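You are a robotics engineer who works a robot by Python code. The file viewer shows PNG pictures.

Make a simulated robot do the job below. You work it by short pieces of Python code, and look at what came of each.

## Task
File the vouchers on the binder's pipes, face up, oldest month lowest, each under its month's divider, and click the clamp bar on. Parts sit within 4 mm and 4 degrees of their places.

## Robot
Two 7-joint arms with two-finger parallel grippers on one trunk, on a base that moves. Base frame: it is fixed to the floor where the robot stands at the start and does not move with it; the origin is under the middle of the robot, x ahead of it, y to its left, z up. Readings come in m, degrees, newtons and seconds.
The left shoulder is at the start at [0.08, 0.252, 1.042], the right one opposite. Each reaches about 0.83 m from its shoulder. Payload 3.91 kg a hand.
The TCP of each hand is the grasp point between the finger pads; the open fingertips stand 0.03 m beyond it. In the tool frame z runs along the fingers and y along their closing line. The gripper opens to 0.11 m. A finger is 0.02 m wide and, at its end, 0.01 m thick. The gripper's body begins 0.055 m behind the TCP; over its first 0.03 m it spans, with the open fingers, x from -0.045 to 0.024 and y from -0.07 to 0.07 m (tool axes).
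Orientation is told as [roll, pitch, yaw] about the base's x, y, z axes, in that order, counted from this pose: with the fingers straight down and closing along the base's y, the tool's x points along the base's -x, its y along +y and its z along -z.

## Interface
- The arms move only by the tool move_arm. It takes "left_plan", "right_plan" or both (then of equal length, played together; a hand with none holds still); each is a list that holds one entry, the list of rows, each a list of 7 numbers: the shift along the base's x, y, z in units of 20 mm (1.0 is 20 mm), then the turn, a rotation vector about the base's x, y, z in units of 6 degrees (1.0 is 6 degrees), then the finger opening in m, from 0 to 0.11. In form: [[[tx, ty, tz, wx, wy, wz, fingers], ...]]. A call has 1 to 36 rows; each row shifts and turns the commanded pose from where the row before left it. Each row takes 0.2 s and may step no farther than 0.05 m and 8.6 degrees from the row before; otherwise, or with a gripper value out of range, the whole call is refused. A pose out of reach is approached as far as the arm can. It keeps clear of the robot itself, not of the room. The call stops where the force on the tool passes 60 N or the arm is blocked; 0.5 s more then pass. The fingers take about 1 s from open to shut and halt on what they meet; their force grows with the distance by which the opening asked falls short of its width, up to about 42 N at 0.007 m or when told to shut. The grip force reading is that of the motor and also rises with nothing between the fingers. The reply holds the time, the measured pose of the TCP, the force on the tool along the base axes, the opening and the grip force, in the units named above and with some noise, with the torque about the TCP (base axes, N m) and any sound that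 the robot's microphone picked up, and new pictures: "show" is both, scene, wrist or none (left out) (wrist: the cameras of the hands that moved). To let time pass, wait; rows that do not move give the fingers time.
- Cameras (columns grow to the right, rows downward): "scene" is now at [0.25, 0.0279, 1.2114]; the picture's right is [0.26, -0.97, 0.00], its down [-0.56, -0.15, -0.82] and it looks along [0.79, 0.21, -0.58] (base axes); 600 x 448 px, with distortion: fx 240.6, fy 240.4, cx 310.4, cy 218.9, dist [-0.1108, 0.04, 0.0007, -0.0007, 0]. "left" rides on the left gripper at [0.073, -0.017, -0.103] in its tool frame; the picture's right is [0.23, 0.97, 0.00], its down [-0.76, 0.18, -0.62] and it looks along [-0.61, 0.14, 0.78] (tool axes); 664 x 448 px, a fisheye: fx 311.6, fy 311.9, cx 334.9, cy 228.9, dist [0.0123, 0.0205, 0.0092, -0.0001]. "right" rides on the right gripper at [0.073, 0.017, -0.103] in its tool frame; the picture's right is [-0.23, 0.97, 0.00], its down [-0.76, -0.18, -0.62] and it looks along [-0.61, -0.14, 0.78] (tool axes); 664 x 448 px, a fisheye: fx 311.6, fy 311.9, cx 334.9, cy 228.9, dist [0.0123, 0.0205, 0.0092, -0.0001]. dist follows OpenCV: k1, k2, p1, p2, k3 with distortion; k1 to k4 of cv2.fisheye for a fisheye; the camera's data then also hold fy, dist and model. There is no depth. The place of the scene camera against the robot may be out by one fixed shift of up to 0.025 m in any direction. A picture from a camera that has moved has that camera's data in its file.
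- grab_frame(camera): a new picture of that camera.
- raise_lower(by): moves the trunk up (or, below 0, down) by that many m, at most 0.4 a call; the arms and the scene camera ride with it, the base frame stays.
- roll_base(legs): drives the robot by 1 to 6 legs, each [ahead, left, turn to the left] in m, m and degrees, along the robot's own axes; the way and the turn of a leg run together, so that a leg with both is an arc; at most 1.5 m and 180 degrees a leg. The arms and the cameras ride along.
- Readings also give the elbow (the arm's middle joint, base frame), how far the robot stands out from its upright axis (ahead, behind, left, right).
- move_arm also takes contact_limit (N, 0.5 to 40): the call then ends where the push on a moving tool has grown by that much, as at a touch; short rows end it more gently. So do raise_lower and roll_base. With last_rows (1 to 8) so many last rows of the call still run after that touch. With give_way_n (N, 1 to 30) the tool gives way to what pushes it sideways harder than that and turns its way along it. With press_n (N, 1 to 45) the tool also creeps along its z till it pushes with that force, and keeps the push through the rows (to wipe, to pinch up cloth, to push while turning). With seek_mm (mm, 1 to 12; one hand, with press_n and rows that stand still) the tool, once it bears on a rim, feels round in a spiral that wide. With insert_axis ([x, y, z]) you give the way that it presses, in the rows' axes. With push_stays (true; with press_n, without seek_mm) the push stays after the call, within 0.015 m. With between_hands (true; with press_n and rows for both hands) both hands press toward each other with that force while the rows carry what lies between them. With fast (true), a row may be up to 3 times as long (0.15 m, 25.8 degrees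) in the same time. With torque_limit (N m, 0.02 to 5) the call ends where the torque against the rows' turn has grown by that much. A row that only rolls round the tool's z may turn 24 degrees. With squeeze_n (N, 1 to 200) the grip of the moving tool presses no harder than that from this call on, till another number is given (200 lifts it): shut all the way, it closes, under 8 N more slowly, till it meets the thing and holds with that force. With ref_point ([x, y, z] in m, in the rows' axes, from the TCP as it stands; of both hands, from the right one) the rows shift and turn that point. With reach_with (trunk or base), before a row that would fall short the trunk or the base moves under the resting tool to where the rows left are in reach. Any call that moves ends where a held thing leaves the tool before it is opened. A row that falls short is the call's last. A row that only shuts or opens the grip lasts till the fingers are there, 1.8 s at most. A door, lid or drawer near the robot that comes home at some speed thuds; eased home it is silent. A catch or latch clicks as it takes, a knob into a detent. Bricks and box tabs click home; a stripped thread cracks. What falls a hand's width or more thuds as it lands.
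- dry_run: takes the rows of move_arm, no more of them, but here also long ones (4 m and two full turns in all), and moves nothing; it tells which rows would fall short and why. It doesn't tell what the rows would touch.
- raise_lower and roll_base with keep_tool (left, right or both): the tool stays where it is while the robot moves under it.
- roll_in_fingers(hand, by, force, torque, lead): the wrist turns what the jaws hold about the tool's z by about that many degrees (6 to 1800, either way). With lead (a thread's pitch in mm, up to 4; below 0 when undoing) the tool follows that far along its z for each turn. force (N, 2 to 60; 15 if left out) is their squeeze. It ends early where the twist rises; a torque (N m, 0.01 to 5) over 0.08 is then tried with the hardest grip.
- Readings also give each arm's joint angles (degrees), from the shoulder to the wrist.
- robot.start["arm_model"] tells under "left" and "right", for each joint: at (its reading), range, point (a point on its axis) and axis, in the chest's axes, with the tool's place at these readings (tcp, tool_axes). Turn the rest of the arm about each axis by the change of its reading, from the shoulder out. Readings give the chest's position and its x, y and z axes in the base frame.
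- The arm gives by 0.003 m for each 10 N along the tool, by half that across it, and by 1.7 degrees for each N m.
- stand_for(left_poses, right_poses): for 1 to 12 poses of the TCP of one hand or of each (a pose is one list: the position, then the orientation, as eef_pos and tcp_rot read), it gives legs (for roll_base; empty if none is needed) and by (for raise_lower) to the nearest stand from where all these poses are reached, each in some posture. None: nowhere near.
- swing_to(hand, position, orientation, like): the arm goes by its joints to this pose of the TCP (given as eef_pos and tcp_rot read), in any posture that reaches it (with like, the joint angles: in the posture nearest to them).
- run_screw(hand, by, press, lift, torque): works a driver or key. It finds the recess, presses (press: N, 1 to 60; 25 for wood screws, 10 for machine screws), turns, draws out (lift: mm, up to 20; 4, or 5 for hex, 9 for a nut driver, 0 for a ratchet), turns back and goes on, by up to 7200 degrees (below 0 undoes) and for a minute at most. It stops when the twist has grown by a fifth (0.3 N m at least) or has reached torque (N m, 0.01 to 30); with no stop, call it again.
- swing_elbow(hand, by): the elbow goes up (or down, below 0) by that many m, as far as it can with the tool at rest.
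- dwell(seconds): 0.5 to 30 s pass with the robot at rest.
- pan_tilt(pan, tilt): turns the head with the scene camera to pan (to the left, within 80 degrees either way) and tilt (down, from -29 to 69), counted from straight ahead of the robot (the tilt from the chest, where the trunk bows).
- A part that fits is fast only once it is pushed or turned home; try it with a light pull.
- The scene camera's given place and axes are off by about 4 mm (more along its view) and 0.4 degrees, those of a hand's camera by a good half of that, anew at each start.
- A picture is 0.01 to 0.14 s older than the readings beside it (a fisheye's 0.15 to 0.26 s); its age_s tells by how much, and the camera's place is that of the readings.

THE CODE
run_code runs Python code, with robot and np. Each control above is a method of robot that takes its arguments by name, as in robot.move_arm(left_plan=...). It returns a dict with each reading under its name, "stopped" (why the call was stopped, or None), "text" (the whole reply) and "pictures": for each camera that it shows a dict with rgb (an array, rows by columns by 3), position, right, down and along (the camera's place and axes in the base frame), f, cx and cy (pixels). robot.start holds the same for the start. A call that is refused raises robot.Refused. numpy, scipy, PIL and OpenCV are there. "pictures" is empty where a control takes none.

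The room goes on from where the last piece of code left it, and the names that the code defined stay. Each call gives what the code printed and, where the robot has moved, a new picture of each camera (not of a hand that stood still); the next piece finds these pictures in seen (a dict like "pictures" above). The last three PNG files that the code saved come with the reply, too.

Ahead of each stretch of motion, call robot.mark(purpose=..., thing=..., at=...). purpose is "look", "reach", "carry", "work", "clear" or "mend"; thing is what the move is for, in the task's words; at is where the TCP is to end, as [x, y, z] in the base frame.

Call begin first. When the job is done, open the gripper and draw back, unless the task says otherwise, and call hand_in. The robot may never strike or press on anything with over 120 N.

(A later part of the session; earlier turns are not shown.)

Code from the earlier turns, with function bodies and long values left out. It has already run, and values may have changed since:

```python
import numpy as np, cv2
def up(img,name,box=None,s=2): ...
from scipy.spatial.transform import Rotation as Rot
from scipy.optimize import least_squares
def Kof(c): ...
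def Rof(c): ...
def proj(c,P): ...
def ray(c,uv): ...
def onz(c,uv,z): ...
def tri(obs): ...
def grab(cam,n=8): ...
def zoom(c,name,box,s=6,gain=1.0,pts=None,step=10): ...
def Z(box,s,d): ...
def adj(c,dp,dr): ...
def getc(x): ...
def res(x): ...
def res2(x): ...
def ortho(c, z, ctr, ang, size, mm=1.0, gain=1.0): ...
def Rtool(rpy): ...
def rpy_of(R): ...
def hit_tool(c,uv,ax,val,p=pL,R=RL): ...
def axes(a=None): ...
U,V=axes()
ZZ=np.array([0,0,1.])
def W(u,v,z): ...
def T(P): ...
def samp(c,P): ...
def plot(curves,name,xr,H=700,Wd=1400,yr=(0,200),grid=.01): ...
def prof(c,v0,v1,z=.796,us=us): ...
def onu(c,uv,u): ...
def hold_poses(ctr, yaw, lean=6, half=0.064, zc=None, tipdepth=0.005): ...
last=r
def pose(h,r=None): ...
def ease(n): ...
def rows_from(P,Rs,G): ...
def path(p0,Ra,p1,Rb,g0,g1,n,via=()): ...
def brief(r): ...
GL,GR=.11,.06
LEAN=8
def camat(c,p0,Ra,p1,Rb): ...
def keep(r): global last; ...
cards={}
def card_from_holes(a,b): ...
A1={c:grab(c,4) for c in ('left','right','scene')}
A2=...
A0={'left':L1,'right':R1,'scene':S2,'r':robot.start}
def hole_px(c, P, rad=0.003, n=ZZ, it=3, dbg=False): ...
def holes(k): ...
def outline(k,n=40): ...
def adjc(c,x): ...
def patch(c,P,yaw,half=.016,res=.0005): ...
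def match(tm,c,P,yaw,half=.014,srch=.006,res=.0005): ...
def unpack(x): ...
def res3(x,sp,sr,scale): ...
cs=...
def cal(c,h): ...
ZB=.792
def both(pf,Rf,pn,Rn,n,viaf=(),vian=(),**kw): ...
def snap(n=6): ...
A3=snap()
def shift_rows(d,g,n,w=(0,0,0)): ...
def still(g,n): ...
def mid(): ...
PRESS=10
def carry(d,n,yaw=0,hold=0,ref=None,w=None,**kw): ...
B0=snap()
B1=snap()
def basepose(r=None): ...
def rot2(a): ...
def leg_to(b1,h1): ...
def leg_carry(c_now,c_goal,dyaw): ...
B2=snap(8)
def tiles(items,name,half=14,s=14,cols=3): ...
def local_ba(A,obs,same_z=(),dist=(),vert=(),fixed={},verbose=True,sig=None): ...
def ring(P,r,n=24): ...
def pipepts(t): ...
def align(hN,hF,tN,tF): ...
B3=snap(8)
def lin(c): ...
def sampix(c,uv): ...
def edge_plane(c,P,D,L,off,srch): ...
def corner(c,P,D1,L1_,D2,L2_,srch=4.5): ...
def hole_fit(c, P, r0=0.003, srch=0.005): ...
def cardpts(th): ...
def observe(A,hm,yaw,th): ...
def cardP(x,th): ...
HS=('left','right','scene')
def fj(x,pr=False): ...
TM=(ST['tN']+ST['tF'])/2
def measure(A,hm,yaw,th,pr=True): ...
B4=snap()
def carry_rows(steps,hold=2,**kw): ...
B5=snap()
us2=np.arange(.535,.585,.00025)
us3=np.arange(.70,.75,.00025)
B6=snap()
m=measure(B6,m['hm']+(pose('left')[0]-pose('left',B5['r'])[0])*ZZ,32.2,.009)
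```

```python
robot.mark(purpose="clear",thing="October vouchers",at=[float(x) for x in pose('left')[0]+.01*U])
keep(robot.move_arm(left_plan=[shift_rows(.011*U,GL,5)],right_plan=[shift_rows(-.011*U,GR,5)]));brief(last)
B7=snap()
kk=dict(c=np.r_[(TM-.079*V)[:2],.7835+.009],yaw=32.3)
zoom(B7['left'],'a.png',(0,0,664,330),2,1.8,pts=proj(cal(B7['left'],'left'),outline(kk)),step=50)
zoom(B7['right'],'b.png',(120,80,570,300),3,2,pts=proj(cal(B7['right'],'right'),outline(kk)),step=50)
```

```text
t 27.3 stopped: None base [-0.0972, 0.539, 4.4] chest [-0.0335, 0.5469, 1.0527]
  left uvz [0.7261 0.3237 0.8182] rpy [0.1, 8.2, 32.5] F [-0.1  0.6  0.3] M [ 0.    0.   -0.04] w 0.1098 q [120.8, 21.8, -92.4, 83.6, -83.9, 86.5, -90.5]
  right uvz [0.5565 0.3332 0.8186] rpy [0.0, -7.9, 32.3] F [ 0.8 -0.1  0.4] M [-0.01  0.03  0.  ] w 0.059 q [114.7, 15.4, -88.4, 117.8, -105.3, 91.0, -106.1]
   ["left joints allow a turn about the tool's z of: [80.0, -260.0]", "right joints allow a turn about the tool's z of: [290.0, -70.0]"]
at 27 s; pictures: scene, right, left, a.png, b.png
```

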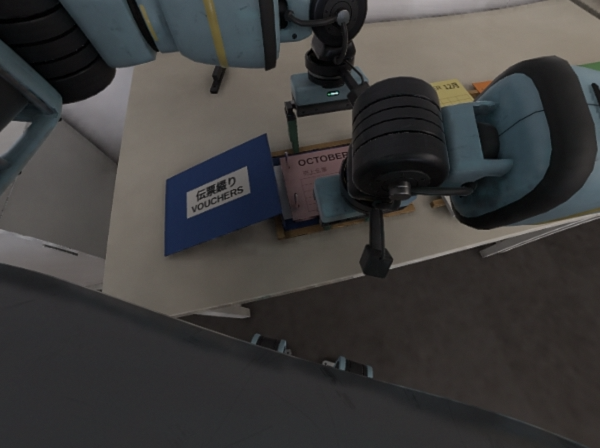

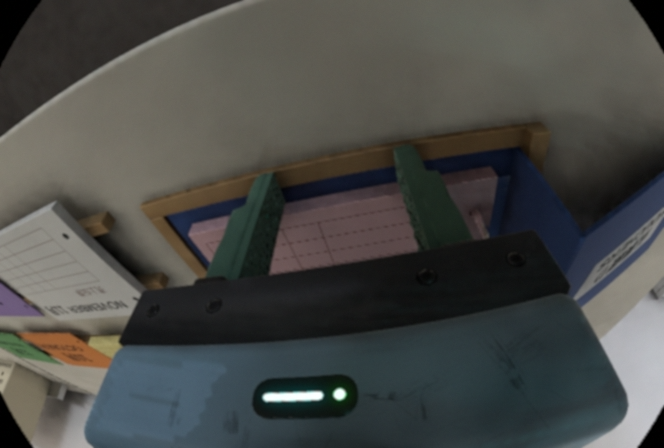

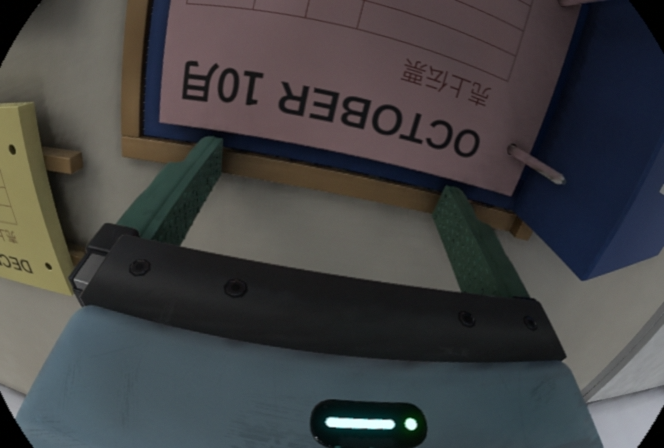

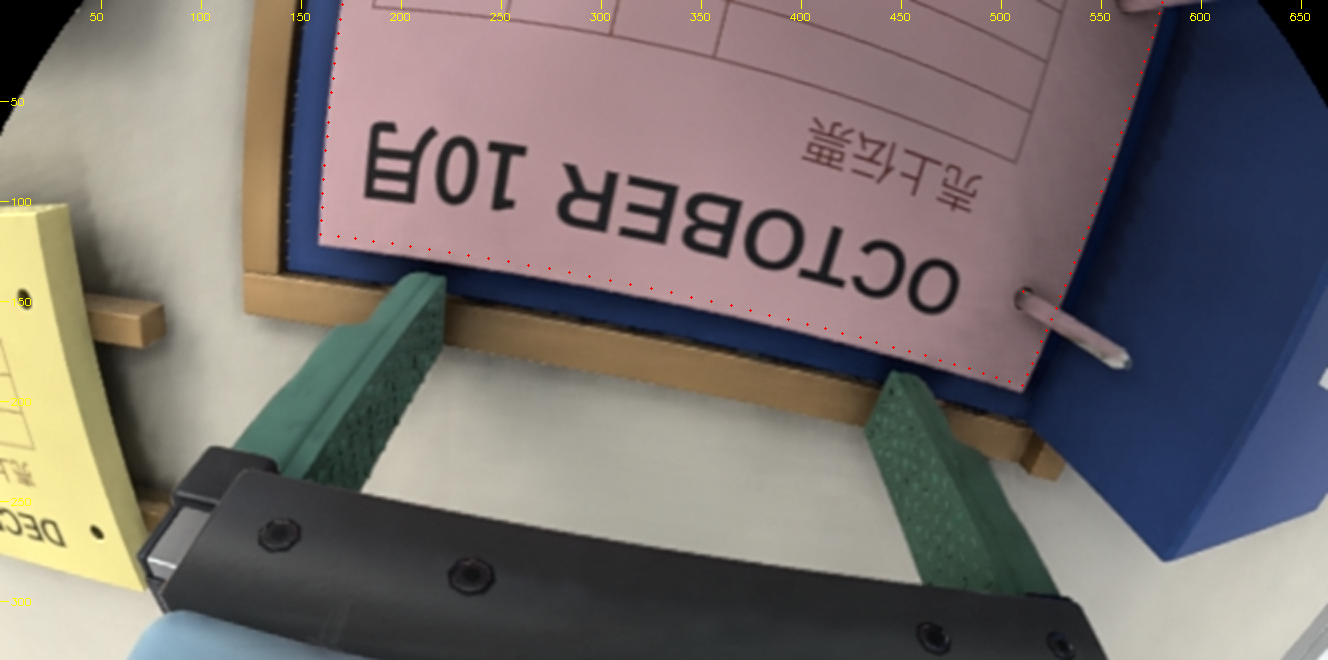

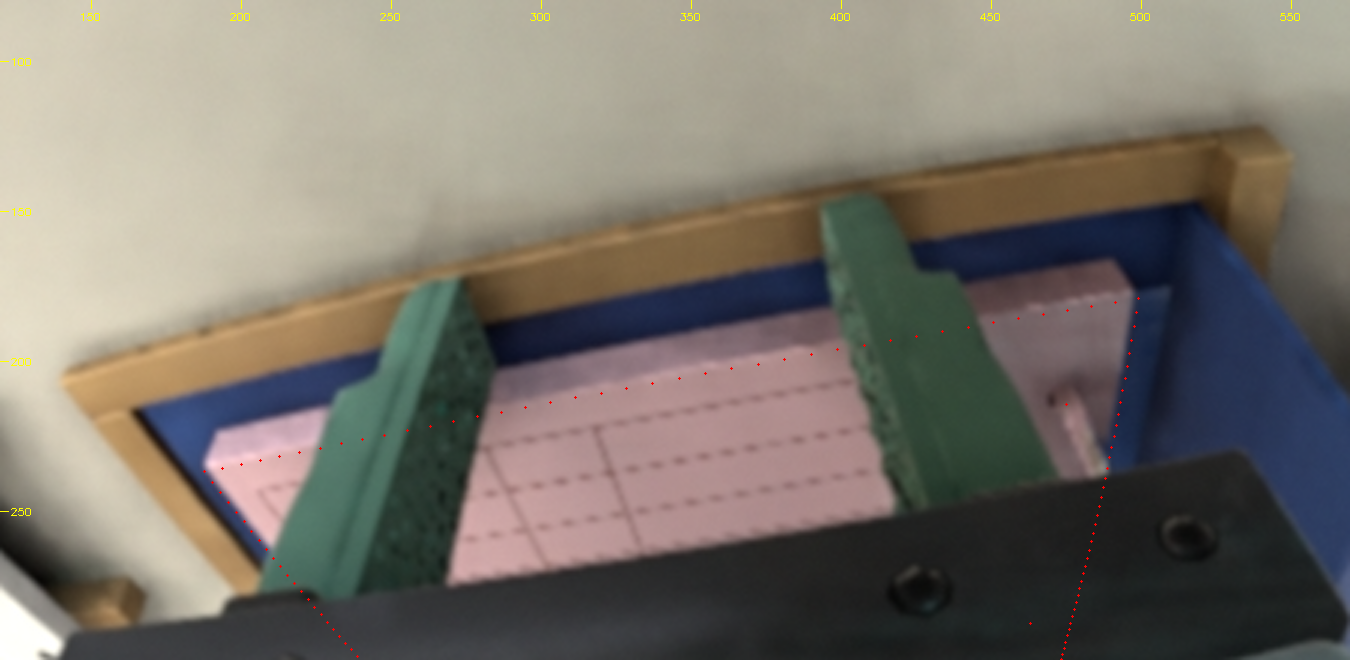

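```python
def goto_card(nm,thing,du,dv=-.21,head=None,zh=.84):
    # raise the hands into the posture for the next card, then drive there
    k=cards[nm];b0,h0=basepose()
    h1=float(np.clip(3.5+k['yaw']-32.3,0,7)) if head is None else head
    b1=k['c'][:2]-(du*U+dv*V)[:2]
    c_here=b0+rot2(h0-h1)@(k['c'][:2]-b1)
    (pf,Rf),(pn,Rn)=hold_poses(np.r_[c_here,zh],k['yaw']+h0-h1,lean=LEAN,half=.072)
    u_,v_=axes(k['yaw']+h0-h1);pf=pf-.004*v_;pn=pn+.004*v_
    goal=hold_poses(np.r_[k['c'][:2],ZB],k['yaw'],lean=LEAN)[0][0]
    robot.mark(purpose="reach",thing=thing,at=[float(x) for x in goal])
    n=int(np.clip(np.linalg.norm(pf-pose('left')[0])/.02+2,4,9))
    both(pf,Rf,pn,Rn,n,viaf=[np.r_[pose('left')[0][:2],pf[2]]]*2,vian=[np.r_[pose('right')[0][:2],pn[2]]]*2)
    if last['stopped']: return
    keep(robot.roll_base(legs=[leg_to(b1,h1)]));brief(last);print('base',T(np.r_[basepose()[0],0]),basepose()[1],'aim',T(np.r_[b1,0]),h1)
def locate(A,nm,th):
    k=cards[nm];u,v=axes(k['yaw']);hm=k['c']+.079*v;cp={n:hm+p[0]*u+p[1]*v+p[2]*ZZ for n,p in cardpts(th).items()};O={h:{} for h in HS}
    for h in HS:
        lin(A[h]);c=cal(A[h],h)
        for n in (('hN',) if h=='right' else ('hN','hF')):
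            q=proj(c,cp[n])[0]
            if q[1]<7: continue
            q,rr,sd=hole_fit(c,cp[n])
            if sd<.0005 and abs(rr-.003)<.0006: O[h][n]=q
        for n,a,b in {'left':[('cFL',-1,-1),('cFR',-1,1)],'scene':[('cFL',-1,-1)] if th<.003 else [],'right':[('cNL',1,-1)] if th<.003 else []}[h]:
            q=corner(c,cp[n],a*u,.04,b*v,.018)
            if q is not None: O[h][n]=q
    def f(y,pr=False):
        P=cardP(y[18:],th);r=[]
        for i,h in enumerate(HS):
            ks=list(O[h])
            if not ks: continue
            c=adj(cal(A[h],h),y[6*i:6*i+3],y[6*i+3:6*i+6]);e=proj(c,[P[n] for n in ks])-np.array([O[h][n] for n in ks]);r+=list(e.ravel()/.25)
            if pr: print(' ',h,ks,'max res %.2f'%np.abs(e).max(),(y[6*i:6*i+3]*1000).round(1))
        return np.array(r+list(y[:18]/np.tile([.001]*3+[.002]*3,3))+list(y[21:23]/.001))
    s=least_squares(f,np.r_[np.zeros(18),hm,0,0,np.radians(k['yaw'])],x_scale=.001,loss='soft_l1');f(s.x,True);y=s.x[18:];yaw=np.degrees(y[5])
    new=dict(c=y[:3]-.079*axes(yaw)[1],yaw=yaw);print(nm,'was',T(k['c']),k['yaw'],'now',T(new['c']),yaw,'cost',s.cost);return new
goto_card('orange','October divider',.51,-.2)
D0=snap();new=locate(D0,'orange',.001)
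zoom(D0['left'],'a.png',(0,0,664,330),2,1.6,pts=proj(cal(D0['left'],'left'),outline(new)),step=50)
zoom(D0['right'],'b.png',(100,60,664,330),2,1.8,pts=proj(cal(D0['right'],'right'),outline(new)),step=50)
```

```text
t 29.0 stopped: None base [-0.0972, 0.539, 4.4] chest [-0.0334, 0.5469, 1.0527]
  left uvz [0.7993 0.3063 0.8629] rpy [-0.1, 7.8, 32.9] F [-0.1 -0.1  0.4] M [ 0.02 -0.    0.  ] w 0.1098 q [124.2, 15.2, -89.8, 61.6, -82.0, 92.8, -104.8]
  right uvz [0.6323 0.3072 0.8664] rpy [0.1, -7.7, 32.9] F [-0.1  1.1  0.5] M [-0.03  0.01  0.01] w 0.059 q [119.4, 13.0, -83.5, 101.7, -99.3, 92.3, -120.6]
   ["left joints allow a turn about the tool's z of: [60.0, -280.0]", "right joints allow a turn about the tool's z of: [300.0, -50.0]"]
  aim [0.8015 0.3035 0.8634] [0.6306 0.3085 0.8634]
t 33.0 stopped: None base [0.1961, 0.1751, 4.5] chest [0.2601, 0.181, 1.0529]
  left uvz [ 0.8522 -0.1599  0.8617] rpy [0.0, 7.6, 32.9] F [0.6 0.1 0.6] M [-0.01 -0.    0.02] w 0.1098 q [124.3, 15.3, -89.8, 61.8, -82.1, 92.7, -104.6]
  right uvz [ 0.6858 -0.1578  0.8663] rpy [0.2, -7.7, 33.3] F [-0.4  0.4  0.6] M [-0.05  0.01 -0.02] w 0.059 q [119.4, 13.1, -83.5, 102.0, -99.4, 92.1, -120.9]
base [0.2611 0.0438 0.    ] 4.375854892701119 aim [0.2607 0.0437 0.    ] 4.853351756563946
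  left ['hN', 'hF', 'cFL'] max res 0.24 [-0.1 -0.2  0. ]
  right ['hN', 'cNL'] max res 0.09 [ 0.3 -0.3  0.1]
  scene ['hN', 'hF', 'cFL'] max res 0.24 [-0.2  0.6 -0.1]
orange was [ 0.7707 -0.1563  0.7931] 33.65335175656394 now [ 0.7712 -0.1551  0.7917] 33.45128653822751 cost 1.8732797206728478
at 33 s; pictures: scene, right, left, a.png, b.png
```

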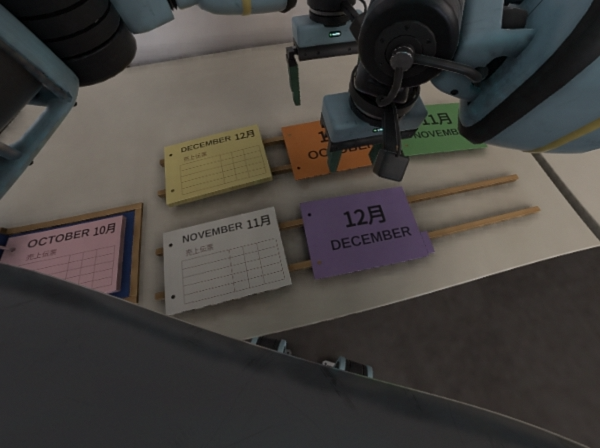

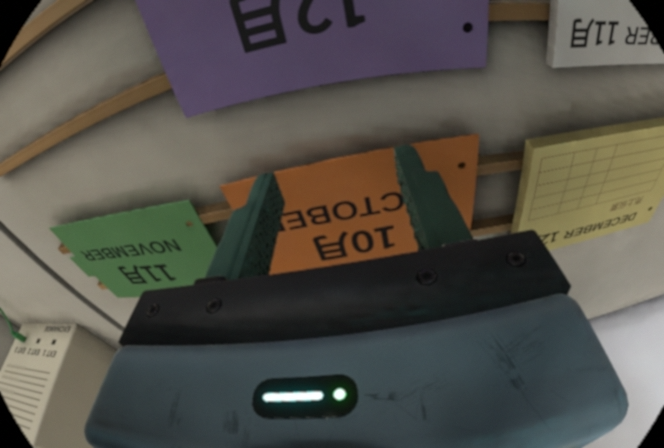

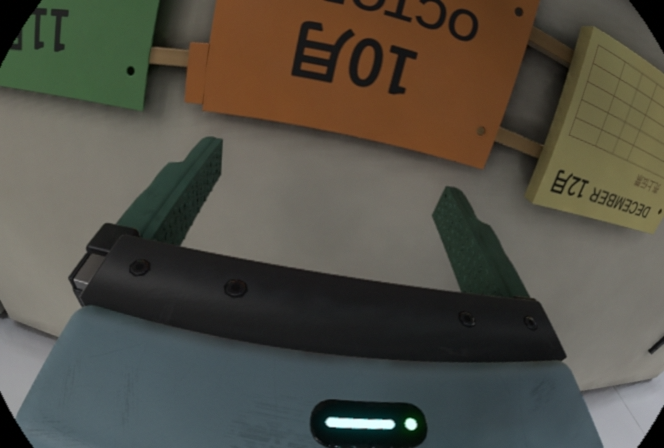

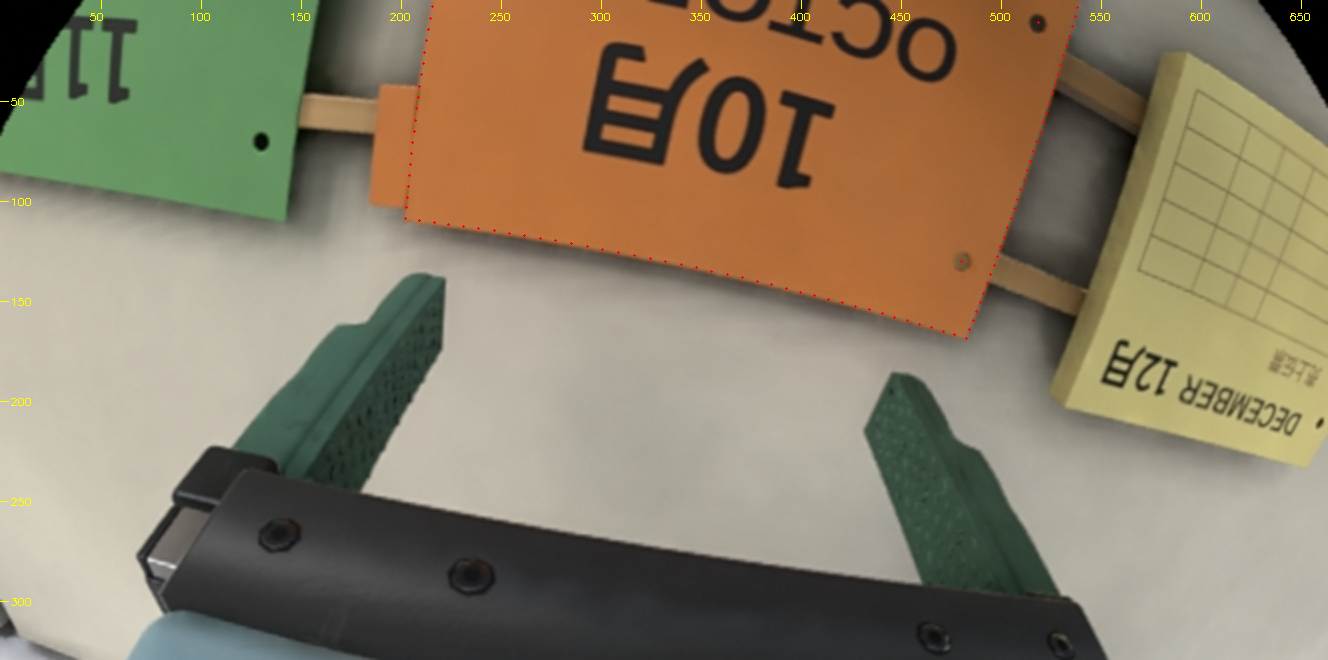

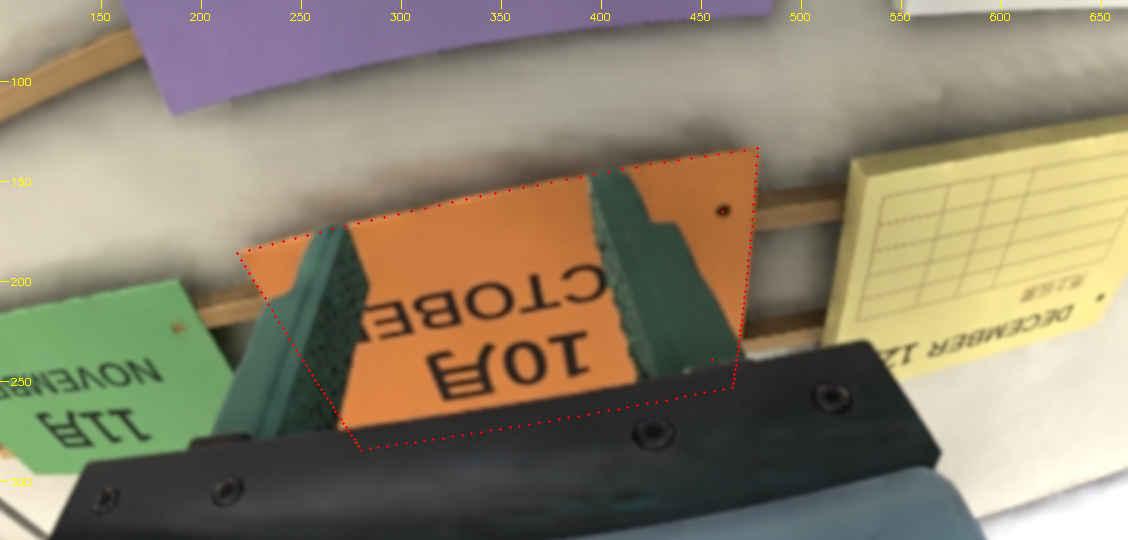

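```python
CT={'left':np.array([.0733,-.0172,-.1033]),'right':np.array([.0727,.0168,-.1033])}
ALL=[A0,A1,A2,A3,B0,B1,B2,B3,B4,B5,B6,B7,D0]
CR={}
for h in ('left','right'):
    o=np.array([(A[h]['position']-pose(h,A['r'])[0])@pose(h,A['r'])[1] for A in ALL]);print(h,o.mean(0),o.std(0));CT[h]=o.mean(0)
    CR[h]=Rot.from_matrix([pose(h,A['r'])[1].T@Rof(A[h]) for A in ALL]).mean().as_matrix()
def best(h):
    c=robot.grab_frame(camera=h)['pictures'][h];p,R=pose(h);R2=Rof(c)@CR[h].T
    Rm=Rot.from_matrix([R,R2]).mean().as_matrix();return (p+c['position']-R2@CT[h])/2,Rm
for h in ('left','right'): print(h,T(pose(h)[0]),T(best(h)[0]),rpy_of(best(h)[1]))
def both(pf,Rf,pn,Rn,n,viaf=(),vian=(),hold=1,**kw):
    r=keep(robot.move_arm(left_plan=[path(*best('left'),pf,Rf,GL,GL,n,viaf)+still(GL,hold)],right_plan=[path(*best('right'),pn,Rn,GR,GR,n,vian)+still(GR,hold)],**kw));brief(r);print('  aim',T(pf),T(pn),'got',T(best('left')[0]),T(best('right')[0]));return r
def descend(k,zb=.7912,tipdepth=.004):
    u,v=axes(k['yaw'])
    (pf,Rf),(pn,Rn)=hold_poses(np.r_[k['c'][:2],zb],k['yaw'],lean=LEAN,half=.0665,tipdepth=tipdepth);pf=pf-.004*v;pn=pn+.004*v
    both(pf,Rf,pn,Rn,5,viaf=[pf+.003*u+.015*ZZ],vian=[pn-.003*u+.015*ZZ])
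cards['orange']=new
descend(new)
D1=snap();new=locate(D1,'orange',.001)
zoom(D1['left'],'a.png',(0,0,664,330),2,1.6,pts=proj(cal(D1['left'],'left'),outline(new)),step=50)
zoom(D1['right'],'b.png',(140,100,560,300),3,1.8,pts=proj(cal(D1['right'],'right'),outline(new)),step=50)
```

```text
left [ 0.0733 -0.0173 -0.1042] [0.0009 0.0008 0.0006]
right [ 0.0728  0.0158 -0.1027] [0.001  0.0011 0.0009]
left [ 0.8522 -0.1599  0.8617] [ 0.8529 -0.1602  0.8617] [-0.0715  7.611  32.9434]
right [ 0.6858 -0.1578  0.8663] [ 0.6854 -0.1581  0.8661] [ 0.1936 -7.8245 33.2889]
t 34.4 stopped: None base [0.1963, 0.1748, 4.5] chest [0.2597, 0.1804, 1.0529]
  left uvz [ 0.853  -0.157   0.8159] rpy [0.2, 8.2, 33.4] F [ 0.  -0.4  0.7] M [ 0.01 -0.01 -0.04] w 0.1098 q [120.2, 15.4, -91.0, 61.4, -84.0, 89.1, -105.1]
  right uvz [ 0.6896 -0.1543  0.8153] rpy [0.0, -8.0, 33.3] F [ 0.  -0.1  0.2] M [-0.02 -0.03 -0.01] w 0.059 q [115.2, 12.2, -87.3, 100.3, -104.4, 88.2, -121.2]
   ["left joints allow a turn about the tool's z of: [60.0, -280.0]", "right joints allow a turn about the tool's z of: [300.0, -50.0]"]
  aim [ 0.8513 -0.1574  0.8156] [ 0.6911 -0.1529  0.8156] got [ 0.8526 -0.1577  0.8157] [ 0.6892 -0.1543  0.8159]
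  left ['hF', 'cFL'] max res 0.09 [ 0.4  0.3 -0.1]
  right ['hN', 'cNL'] max res 0.20 [-0.2 -0.3  0.3]
  scene ['cFL'] max res 0.03 [-0.2  0.  -0.2]
orange was [ 0.7712 -0.1551  0.7917] 33.45128653822751 now [ 0.7701 -0.1565  0.7922] 33.41755686588858 cost 1.0171834019245625
at 34 s; pictures: scene, right, left, a.png, b.png
```

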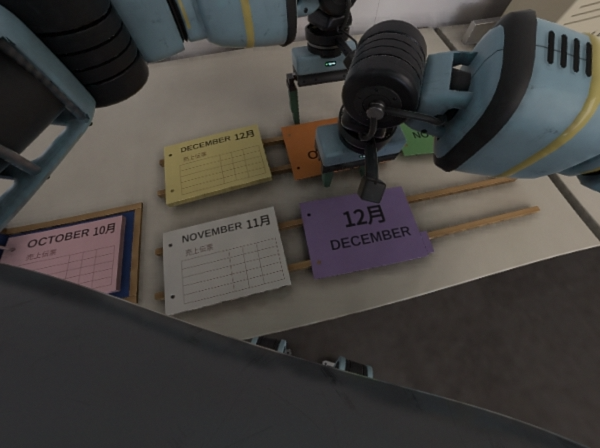

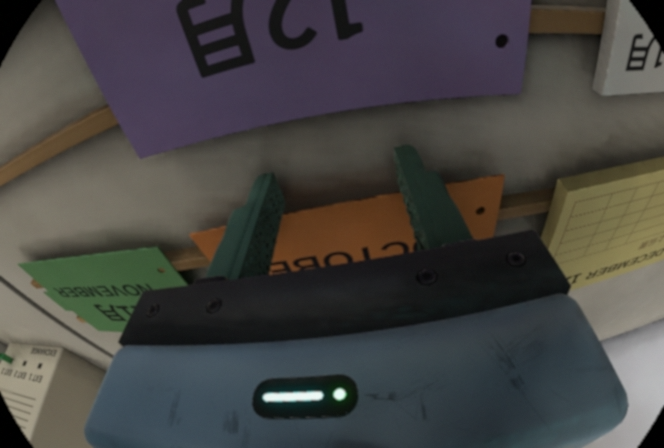

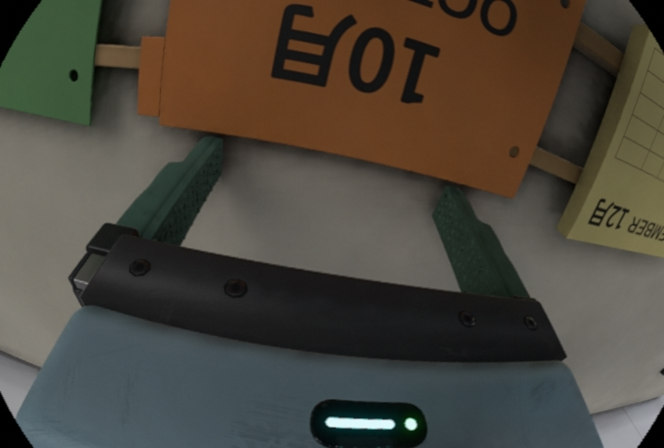

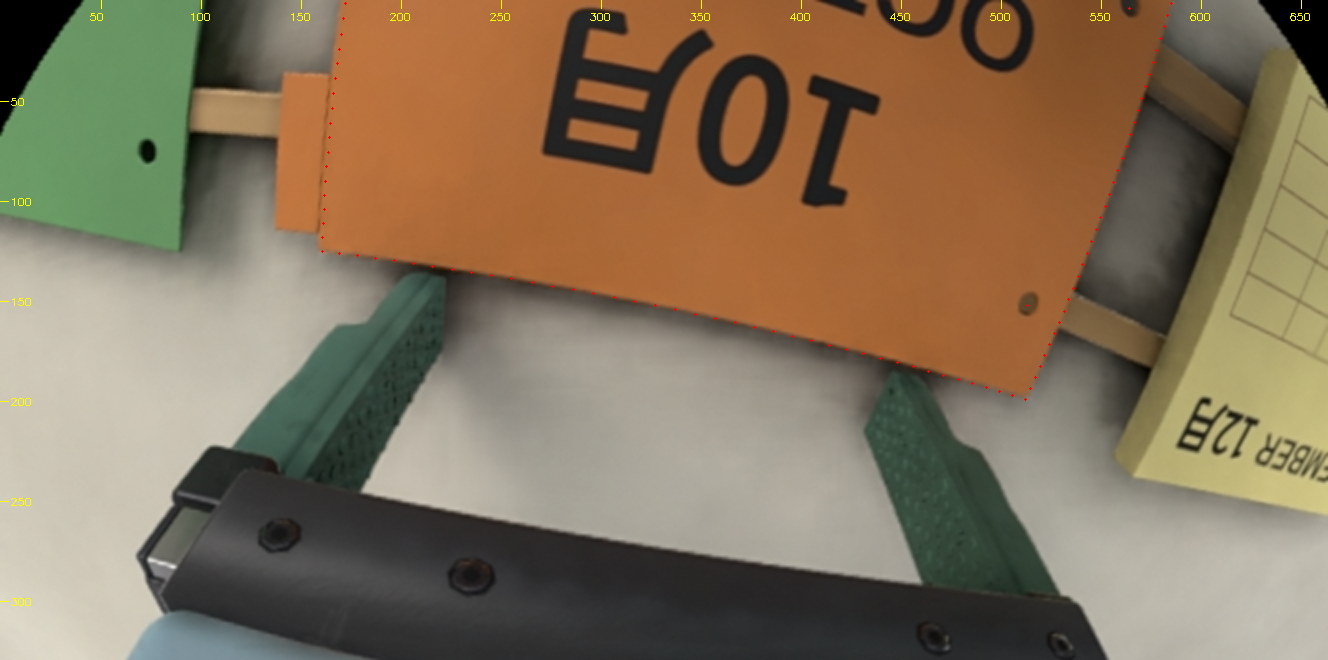

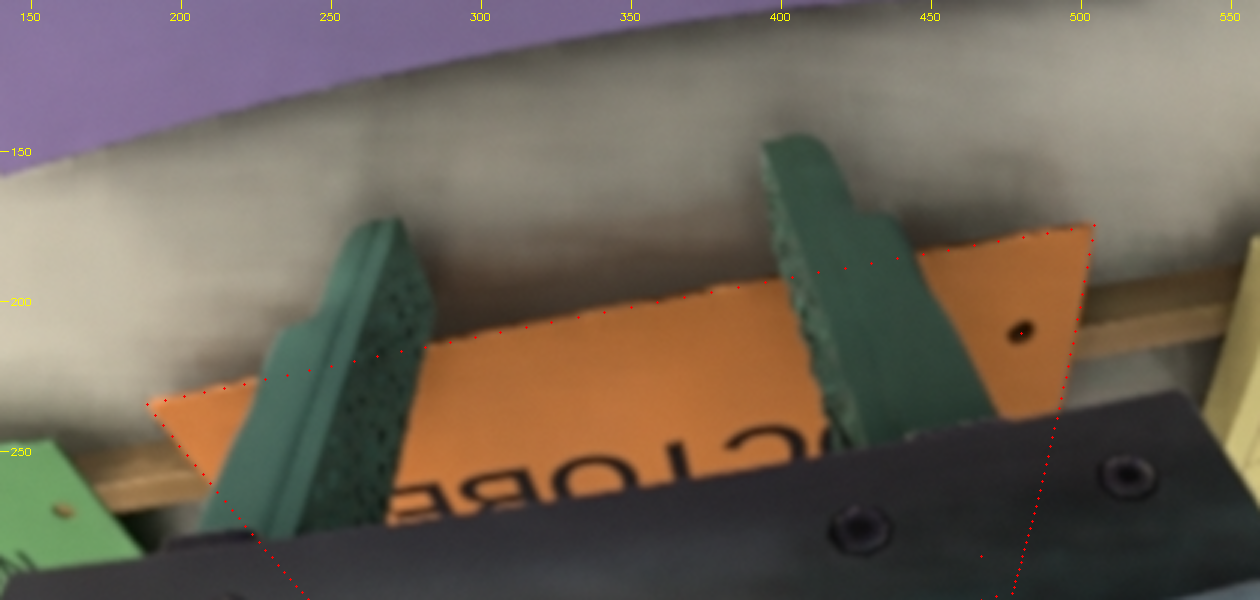

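```python
def squeeze(k,n=5):
    u,v=axes(k['yaw']);gl=(best('left')[0]-k['c'])@u-.0777;gr=(k['c']-best('right')[0])@u-.0777;print('gaps',gl,gr)
    keep(robot.move_arm(left_plan=[shift_rows(-(gl-.0005)*u,GL,2)],right_plan=[shift_rows((gr-.0005)*u,GR,2)]));brief(last)
    keep(robot.move_arm(left_plan=[still(GL,n)],right_plan=[still(GR,n)],between_hands=True,press_n=PRESS,ref_point=mid()));brief(last)
PRESS=6
squeeze(new)
D2=snap();new=locate(D2,'orange',.001)
zoom(D2['left'],'a.png',(0,0,664,330),2,1.6,pts=proj(cal(D2['left'],'left'),outline(new)),step=50)
zoom(D2['right'],'b.png',(140,100,560,300),3,1.8,pts=proj(cal(D2['right'],'right'),outline(new)),step=50)
```

```text
gaps 0.004798170374679667 0.003084904134024971
t 35.2 stopped: None base [0.1963, 0.1749, 4.5] chest [0.2598, 0.1804, 1.0529]
  left uvz [ 0.8478 -0.1588  0.8172] rpy [0.2, 8.1, 33.4] F [ 0.5 -0.1  0.3] M [ 0.   -0.01  0.02] w 0.1098 q [120.2, 15.8, -91.0, 63.0, -84.1, 88.9, -104.0]
  right uvz [ 0.6926 -0.1542  0.8154] rpy [0.2, -7.8, 33.3] F [-0.   0.1  0.5] M [0.01 0.02 0.03] w 0.059 q [115.2, 11.8, -87.3, 99.6, -104.4, 88.1, -121.5]
   ["left joints allow a turn about the tool's z of: [60.0, -280.0]", "right joints allow a turn about the tool's z of: [300.0, -50.0]"]
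t 36.3 stopped: None base [0.1963, 0.1748, 4.5] chest [0.2597, 0.1804, 1.0529]
  left uvz [ 0.8479 -0.1563  0.8162] rpy [0.1, 7.7, 33.4] F [ 6.  -0.1  0. ] M [-0.04 -0.15 -0.03] w 0.1098 q [120.2, 16.1, -91.1, 63.8, -84.4, 88.8, -103.3]
  right uvz [ 0.6929 -0.154   0.8154] rpy [0.1, -7.7, 33.5] F [-6.3  0.3  0.3] M [0.04 0.16 0.  ] w 0.059 q [115.2, 11.7, -87.3, 99.4, -104.2, 88.2, -121.9]
   ["left joints allow a turn about the tool's z of: [60.0, -280.0]", "right joints allow a turn about the tool's z of: [310.0, -50.0]"]
  left ['hN', 'hF', 'cFL'] max res 0.08 [-0.5 -0.5 -0.5]
  right ['hN'] max res 0.03 [0.4 0.6 1. ]
  scene ['hN', 'cFL'] max res 0.15 [ 0.1 -0.1 -0.2]
orange was [ 0.7712 -0.1551  0.7917] 33.45128653822751 now [ 0.7693 -0.1565  0.7925] 33.533320163843484 cost 1.856828128667522
at 36 s; pictures: scene, left, a.png, b.png
```

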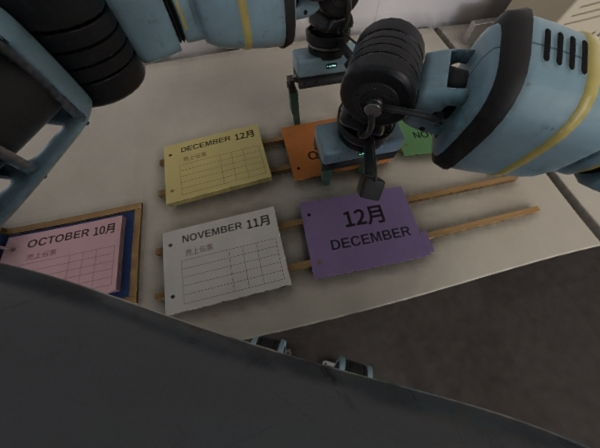

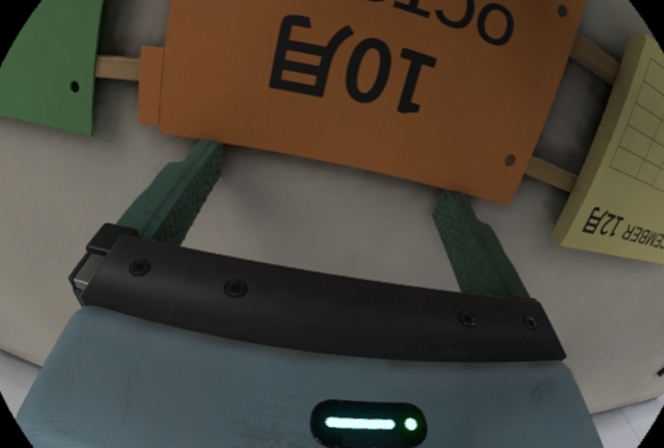

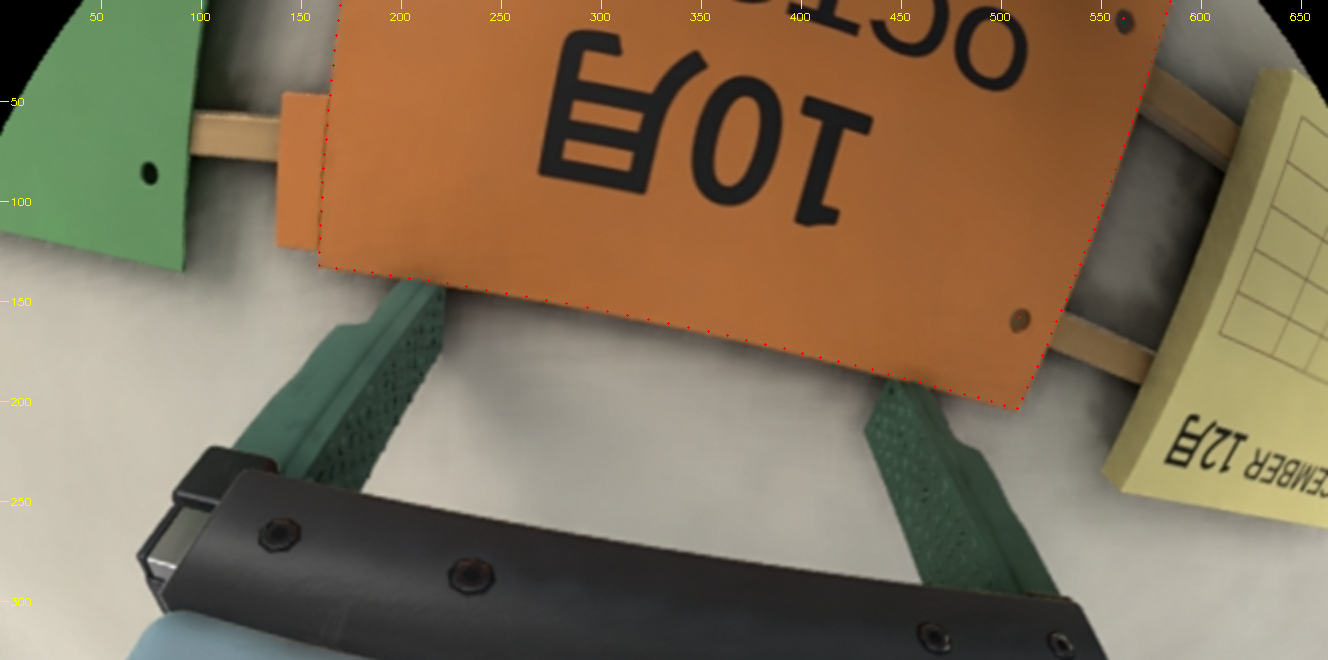

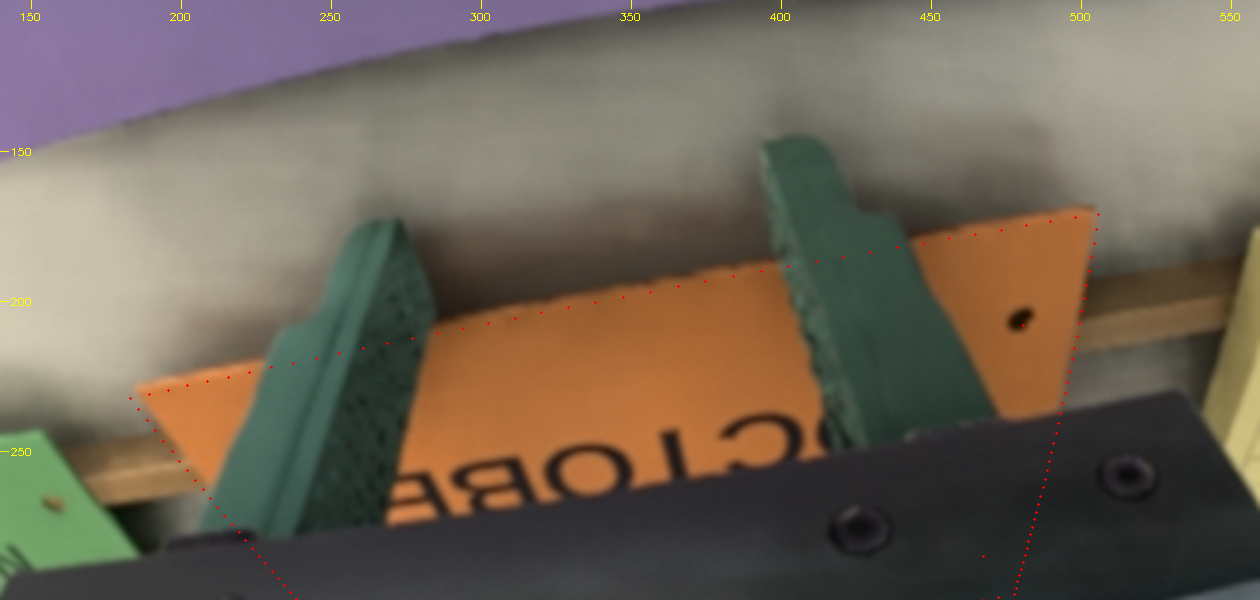

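```python
def lift(d,n=8,yaw=0):
    d=np.array(d,float);s=ease(n)[:,None];via=np.array([0,0,d[2]])
    P=2*s*(1-s)*via+s**2*d;return carry_rows([[*q,yaw*t] for q,t in zip(np.diff(P,axis=0),np.diff(s[:,0]))],hold=1)
robot.mark(purpose="carry",thing="October divider",at=[float(x) for x in W(.718,.324,.818)])
held=dict(new);dlift=-.07*U+.05*ZZ
lift(dlift);held['c']=held['c']+dlift
cards['held']=held;D3=snap();held=locate(D3,'held',.001)
```

```text
t 38.5 stopped: None base [0.1963, 0.1748, 4.5] chest [0.2598, 0.1804, 1.0529]
  left uvz [ 0.7762 -0.1587  0.8674] rpy [0.1, 8.0, 33.4] F [-0.7 -0.7  0.4] M [ 0.03 -0.05  0.  ] w 0.1098 q [124.0, 19.2, -88.5, 81.3, -81.6, 91.7, -88.6]
  right uvz [ 0.6241 -0.1551  0.8657] rpy [0.0, -8.2, 33.4] F [-0.2 -0.2 -0.5] M [-0.   -0.02 -0.03] w 0.059 q [118.7, 17.7, -83.2, 116.3, -99.2, 93.8, -111.5]
   ["left joints allow a turn about the tool's z of: [80.0, -280.0]", "right joints allow a turn about the tool's z of: [290.0, -60.0]"]
held was [ 0.6993 -0.1565  0.8425] 33.533320163843484 now [ 0.6993 -0.1565  0.8425] 33.533320163843484 cost 0.0
at 39 s; pictures: scene, right, left
```

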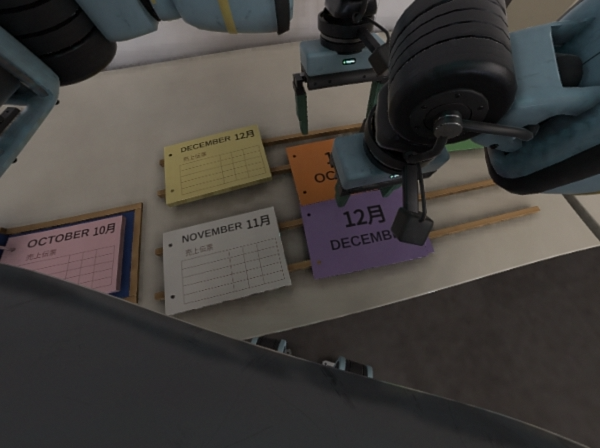

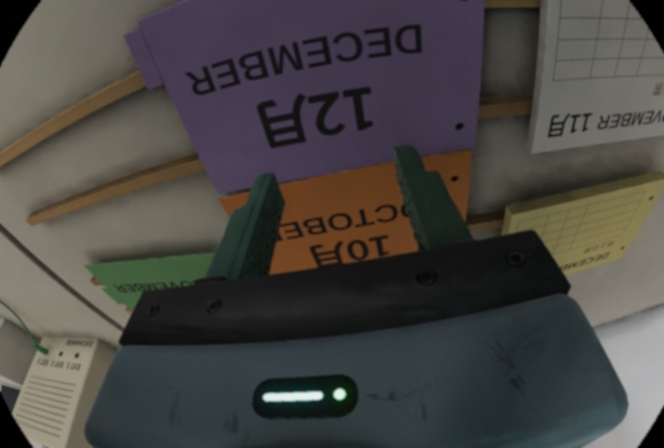

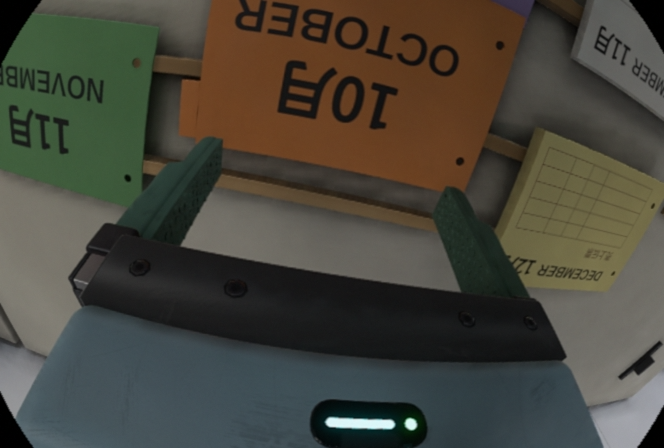

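```python
print(last['text'])
zoom(D3['left'],'a.png',(100,0,600,260),3,1.7,step=20)
zoom(D3['right'],'b.png',(190,100,520,290),4,2,step=20)
zoom(D3['scene'],'c.png',(255,115,385,235),8,1.6)
cl,cr,csn=[cal(D3[h],h) for h in HS]
for nm,o in dict(hN=[(cl,(499.5,45)),(cr,(454,178))],hF=[(cl,(459.5,161)),(csn,(294,155))],pHF=[(cr,(459,126)),(csn,(309,214))]).items():
    P,e=tri([(c,np.array(q)) for c,q in o]);print(nm,T(P),e)
```

```text
t: 38.5
left_eef_pos: [0.7414, 0.2793, 0.8674]
left_tcp_rot: [0.1, 8.0, 33.4]
left_contact_force: [-0.2, -1.0, 0.4]
left_ft_torque: [0.05, -0.03, 0.0]
left_grip_width: 0.1098
left_grip_force: 0.0
left_joint angles: [124.0, 19.2, -88.5, 81.3, -81.6, 91.7, -88.6]
left_elbow: [0.572, 0.5405, 1.0447]
right_eef_pos: [0.6108, 0.2013, 0.8657]
right_tcp_rot: [0.0, -8.2, 33.4]
right_contact_force: [-0.1, -0.3, -0.5]
right_ft_torque: [0.01, -0.02, -0.03]
right_grip_width: 0.059
right_grip_force: 0.1
right_joint angles: [118.7, 17.7, -83.2, 116.3, -99.2, 93.8, -111.5]
right_elbow: [0.6263, -0.1185, 1.0168]
left joints allow a turn about the tool's z of: [80.0, -280.0]
right joints allow a turn about the tool's z of: [290.0, -60.0]
trunk travel left (down, up): [-0.303, 0.211]
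robot x, y, heading: [0.1963, 0.1748, 4.5]
stands out: [0.629, 0.315, 0.399, 0.384]
chest position: [0.2598, 0.1804, 1.0529]
chest axes: [[0.832, 0.0636, -0.5511], [-0.0763, 0.9971, 0.0], [0.5495, 0.0421, 0.8344]]
head pan, tilt: [15.1, 66.0]
hN [ 0.6746 -0.0793  0.7959] [array([-1. , -0.6]), array([1. , 0.3])]
hF [ 0.7546 -0.0769  0.796 ] [array([0.4, 0.8]), array([0.2, 0.2])]
pHF [ 0.6346 -0.0772  0.793 ] [array([ 0. , -0.2]), array([ 0. , -0.1])]
at 39 s; pictures: a.png, b.png, c.png
```

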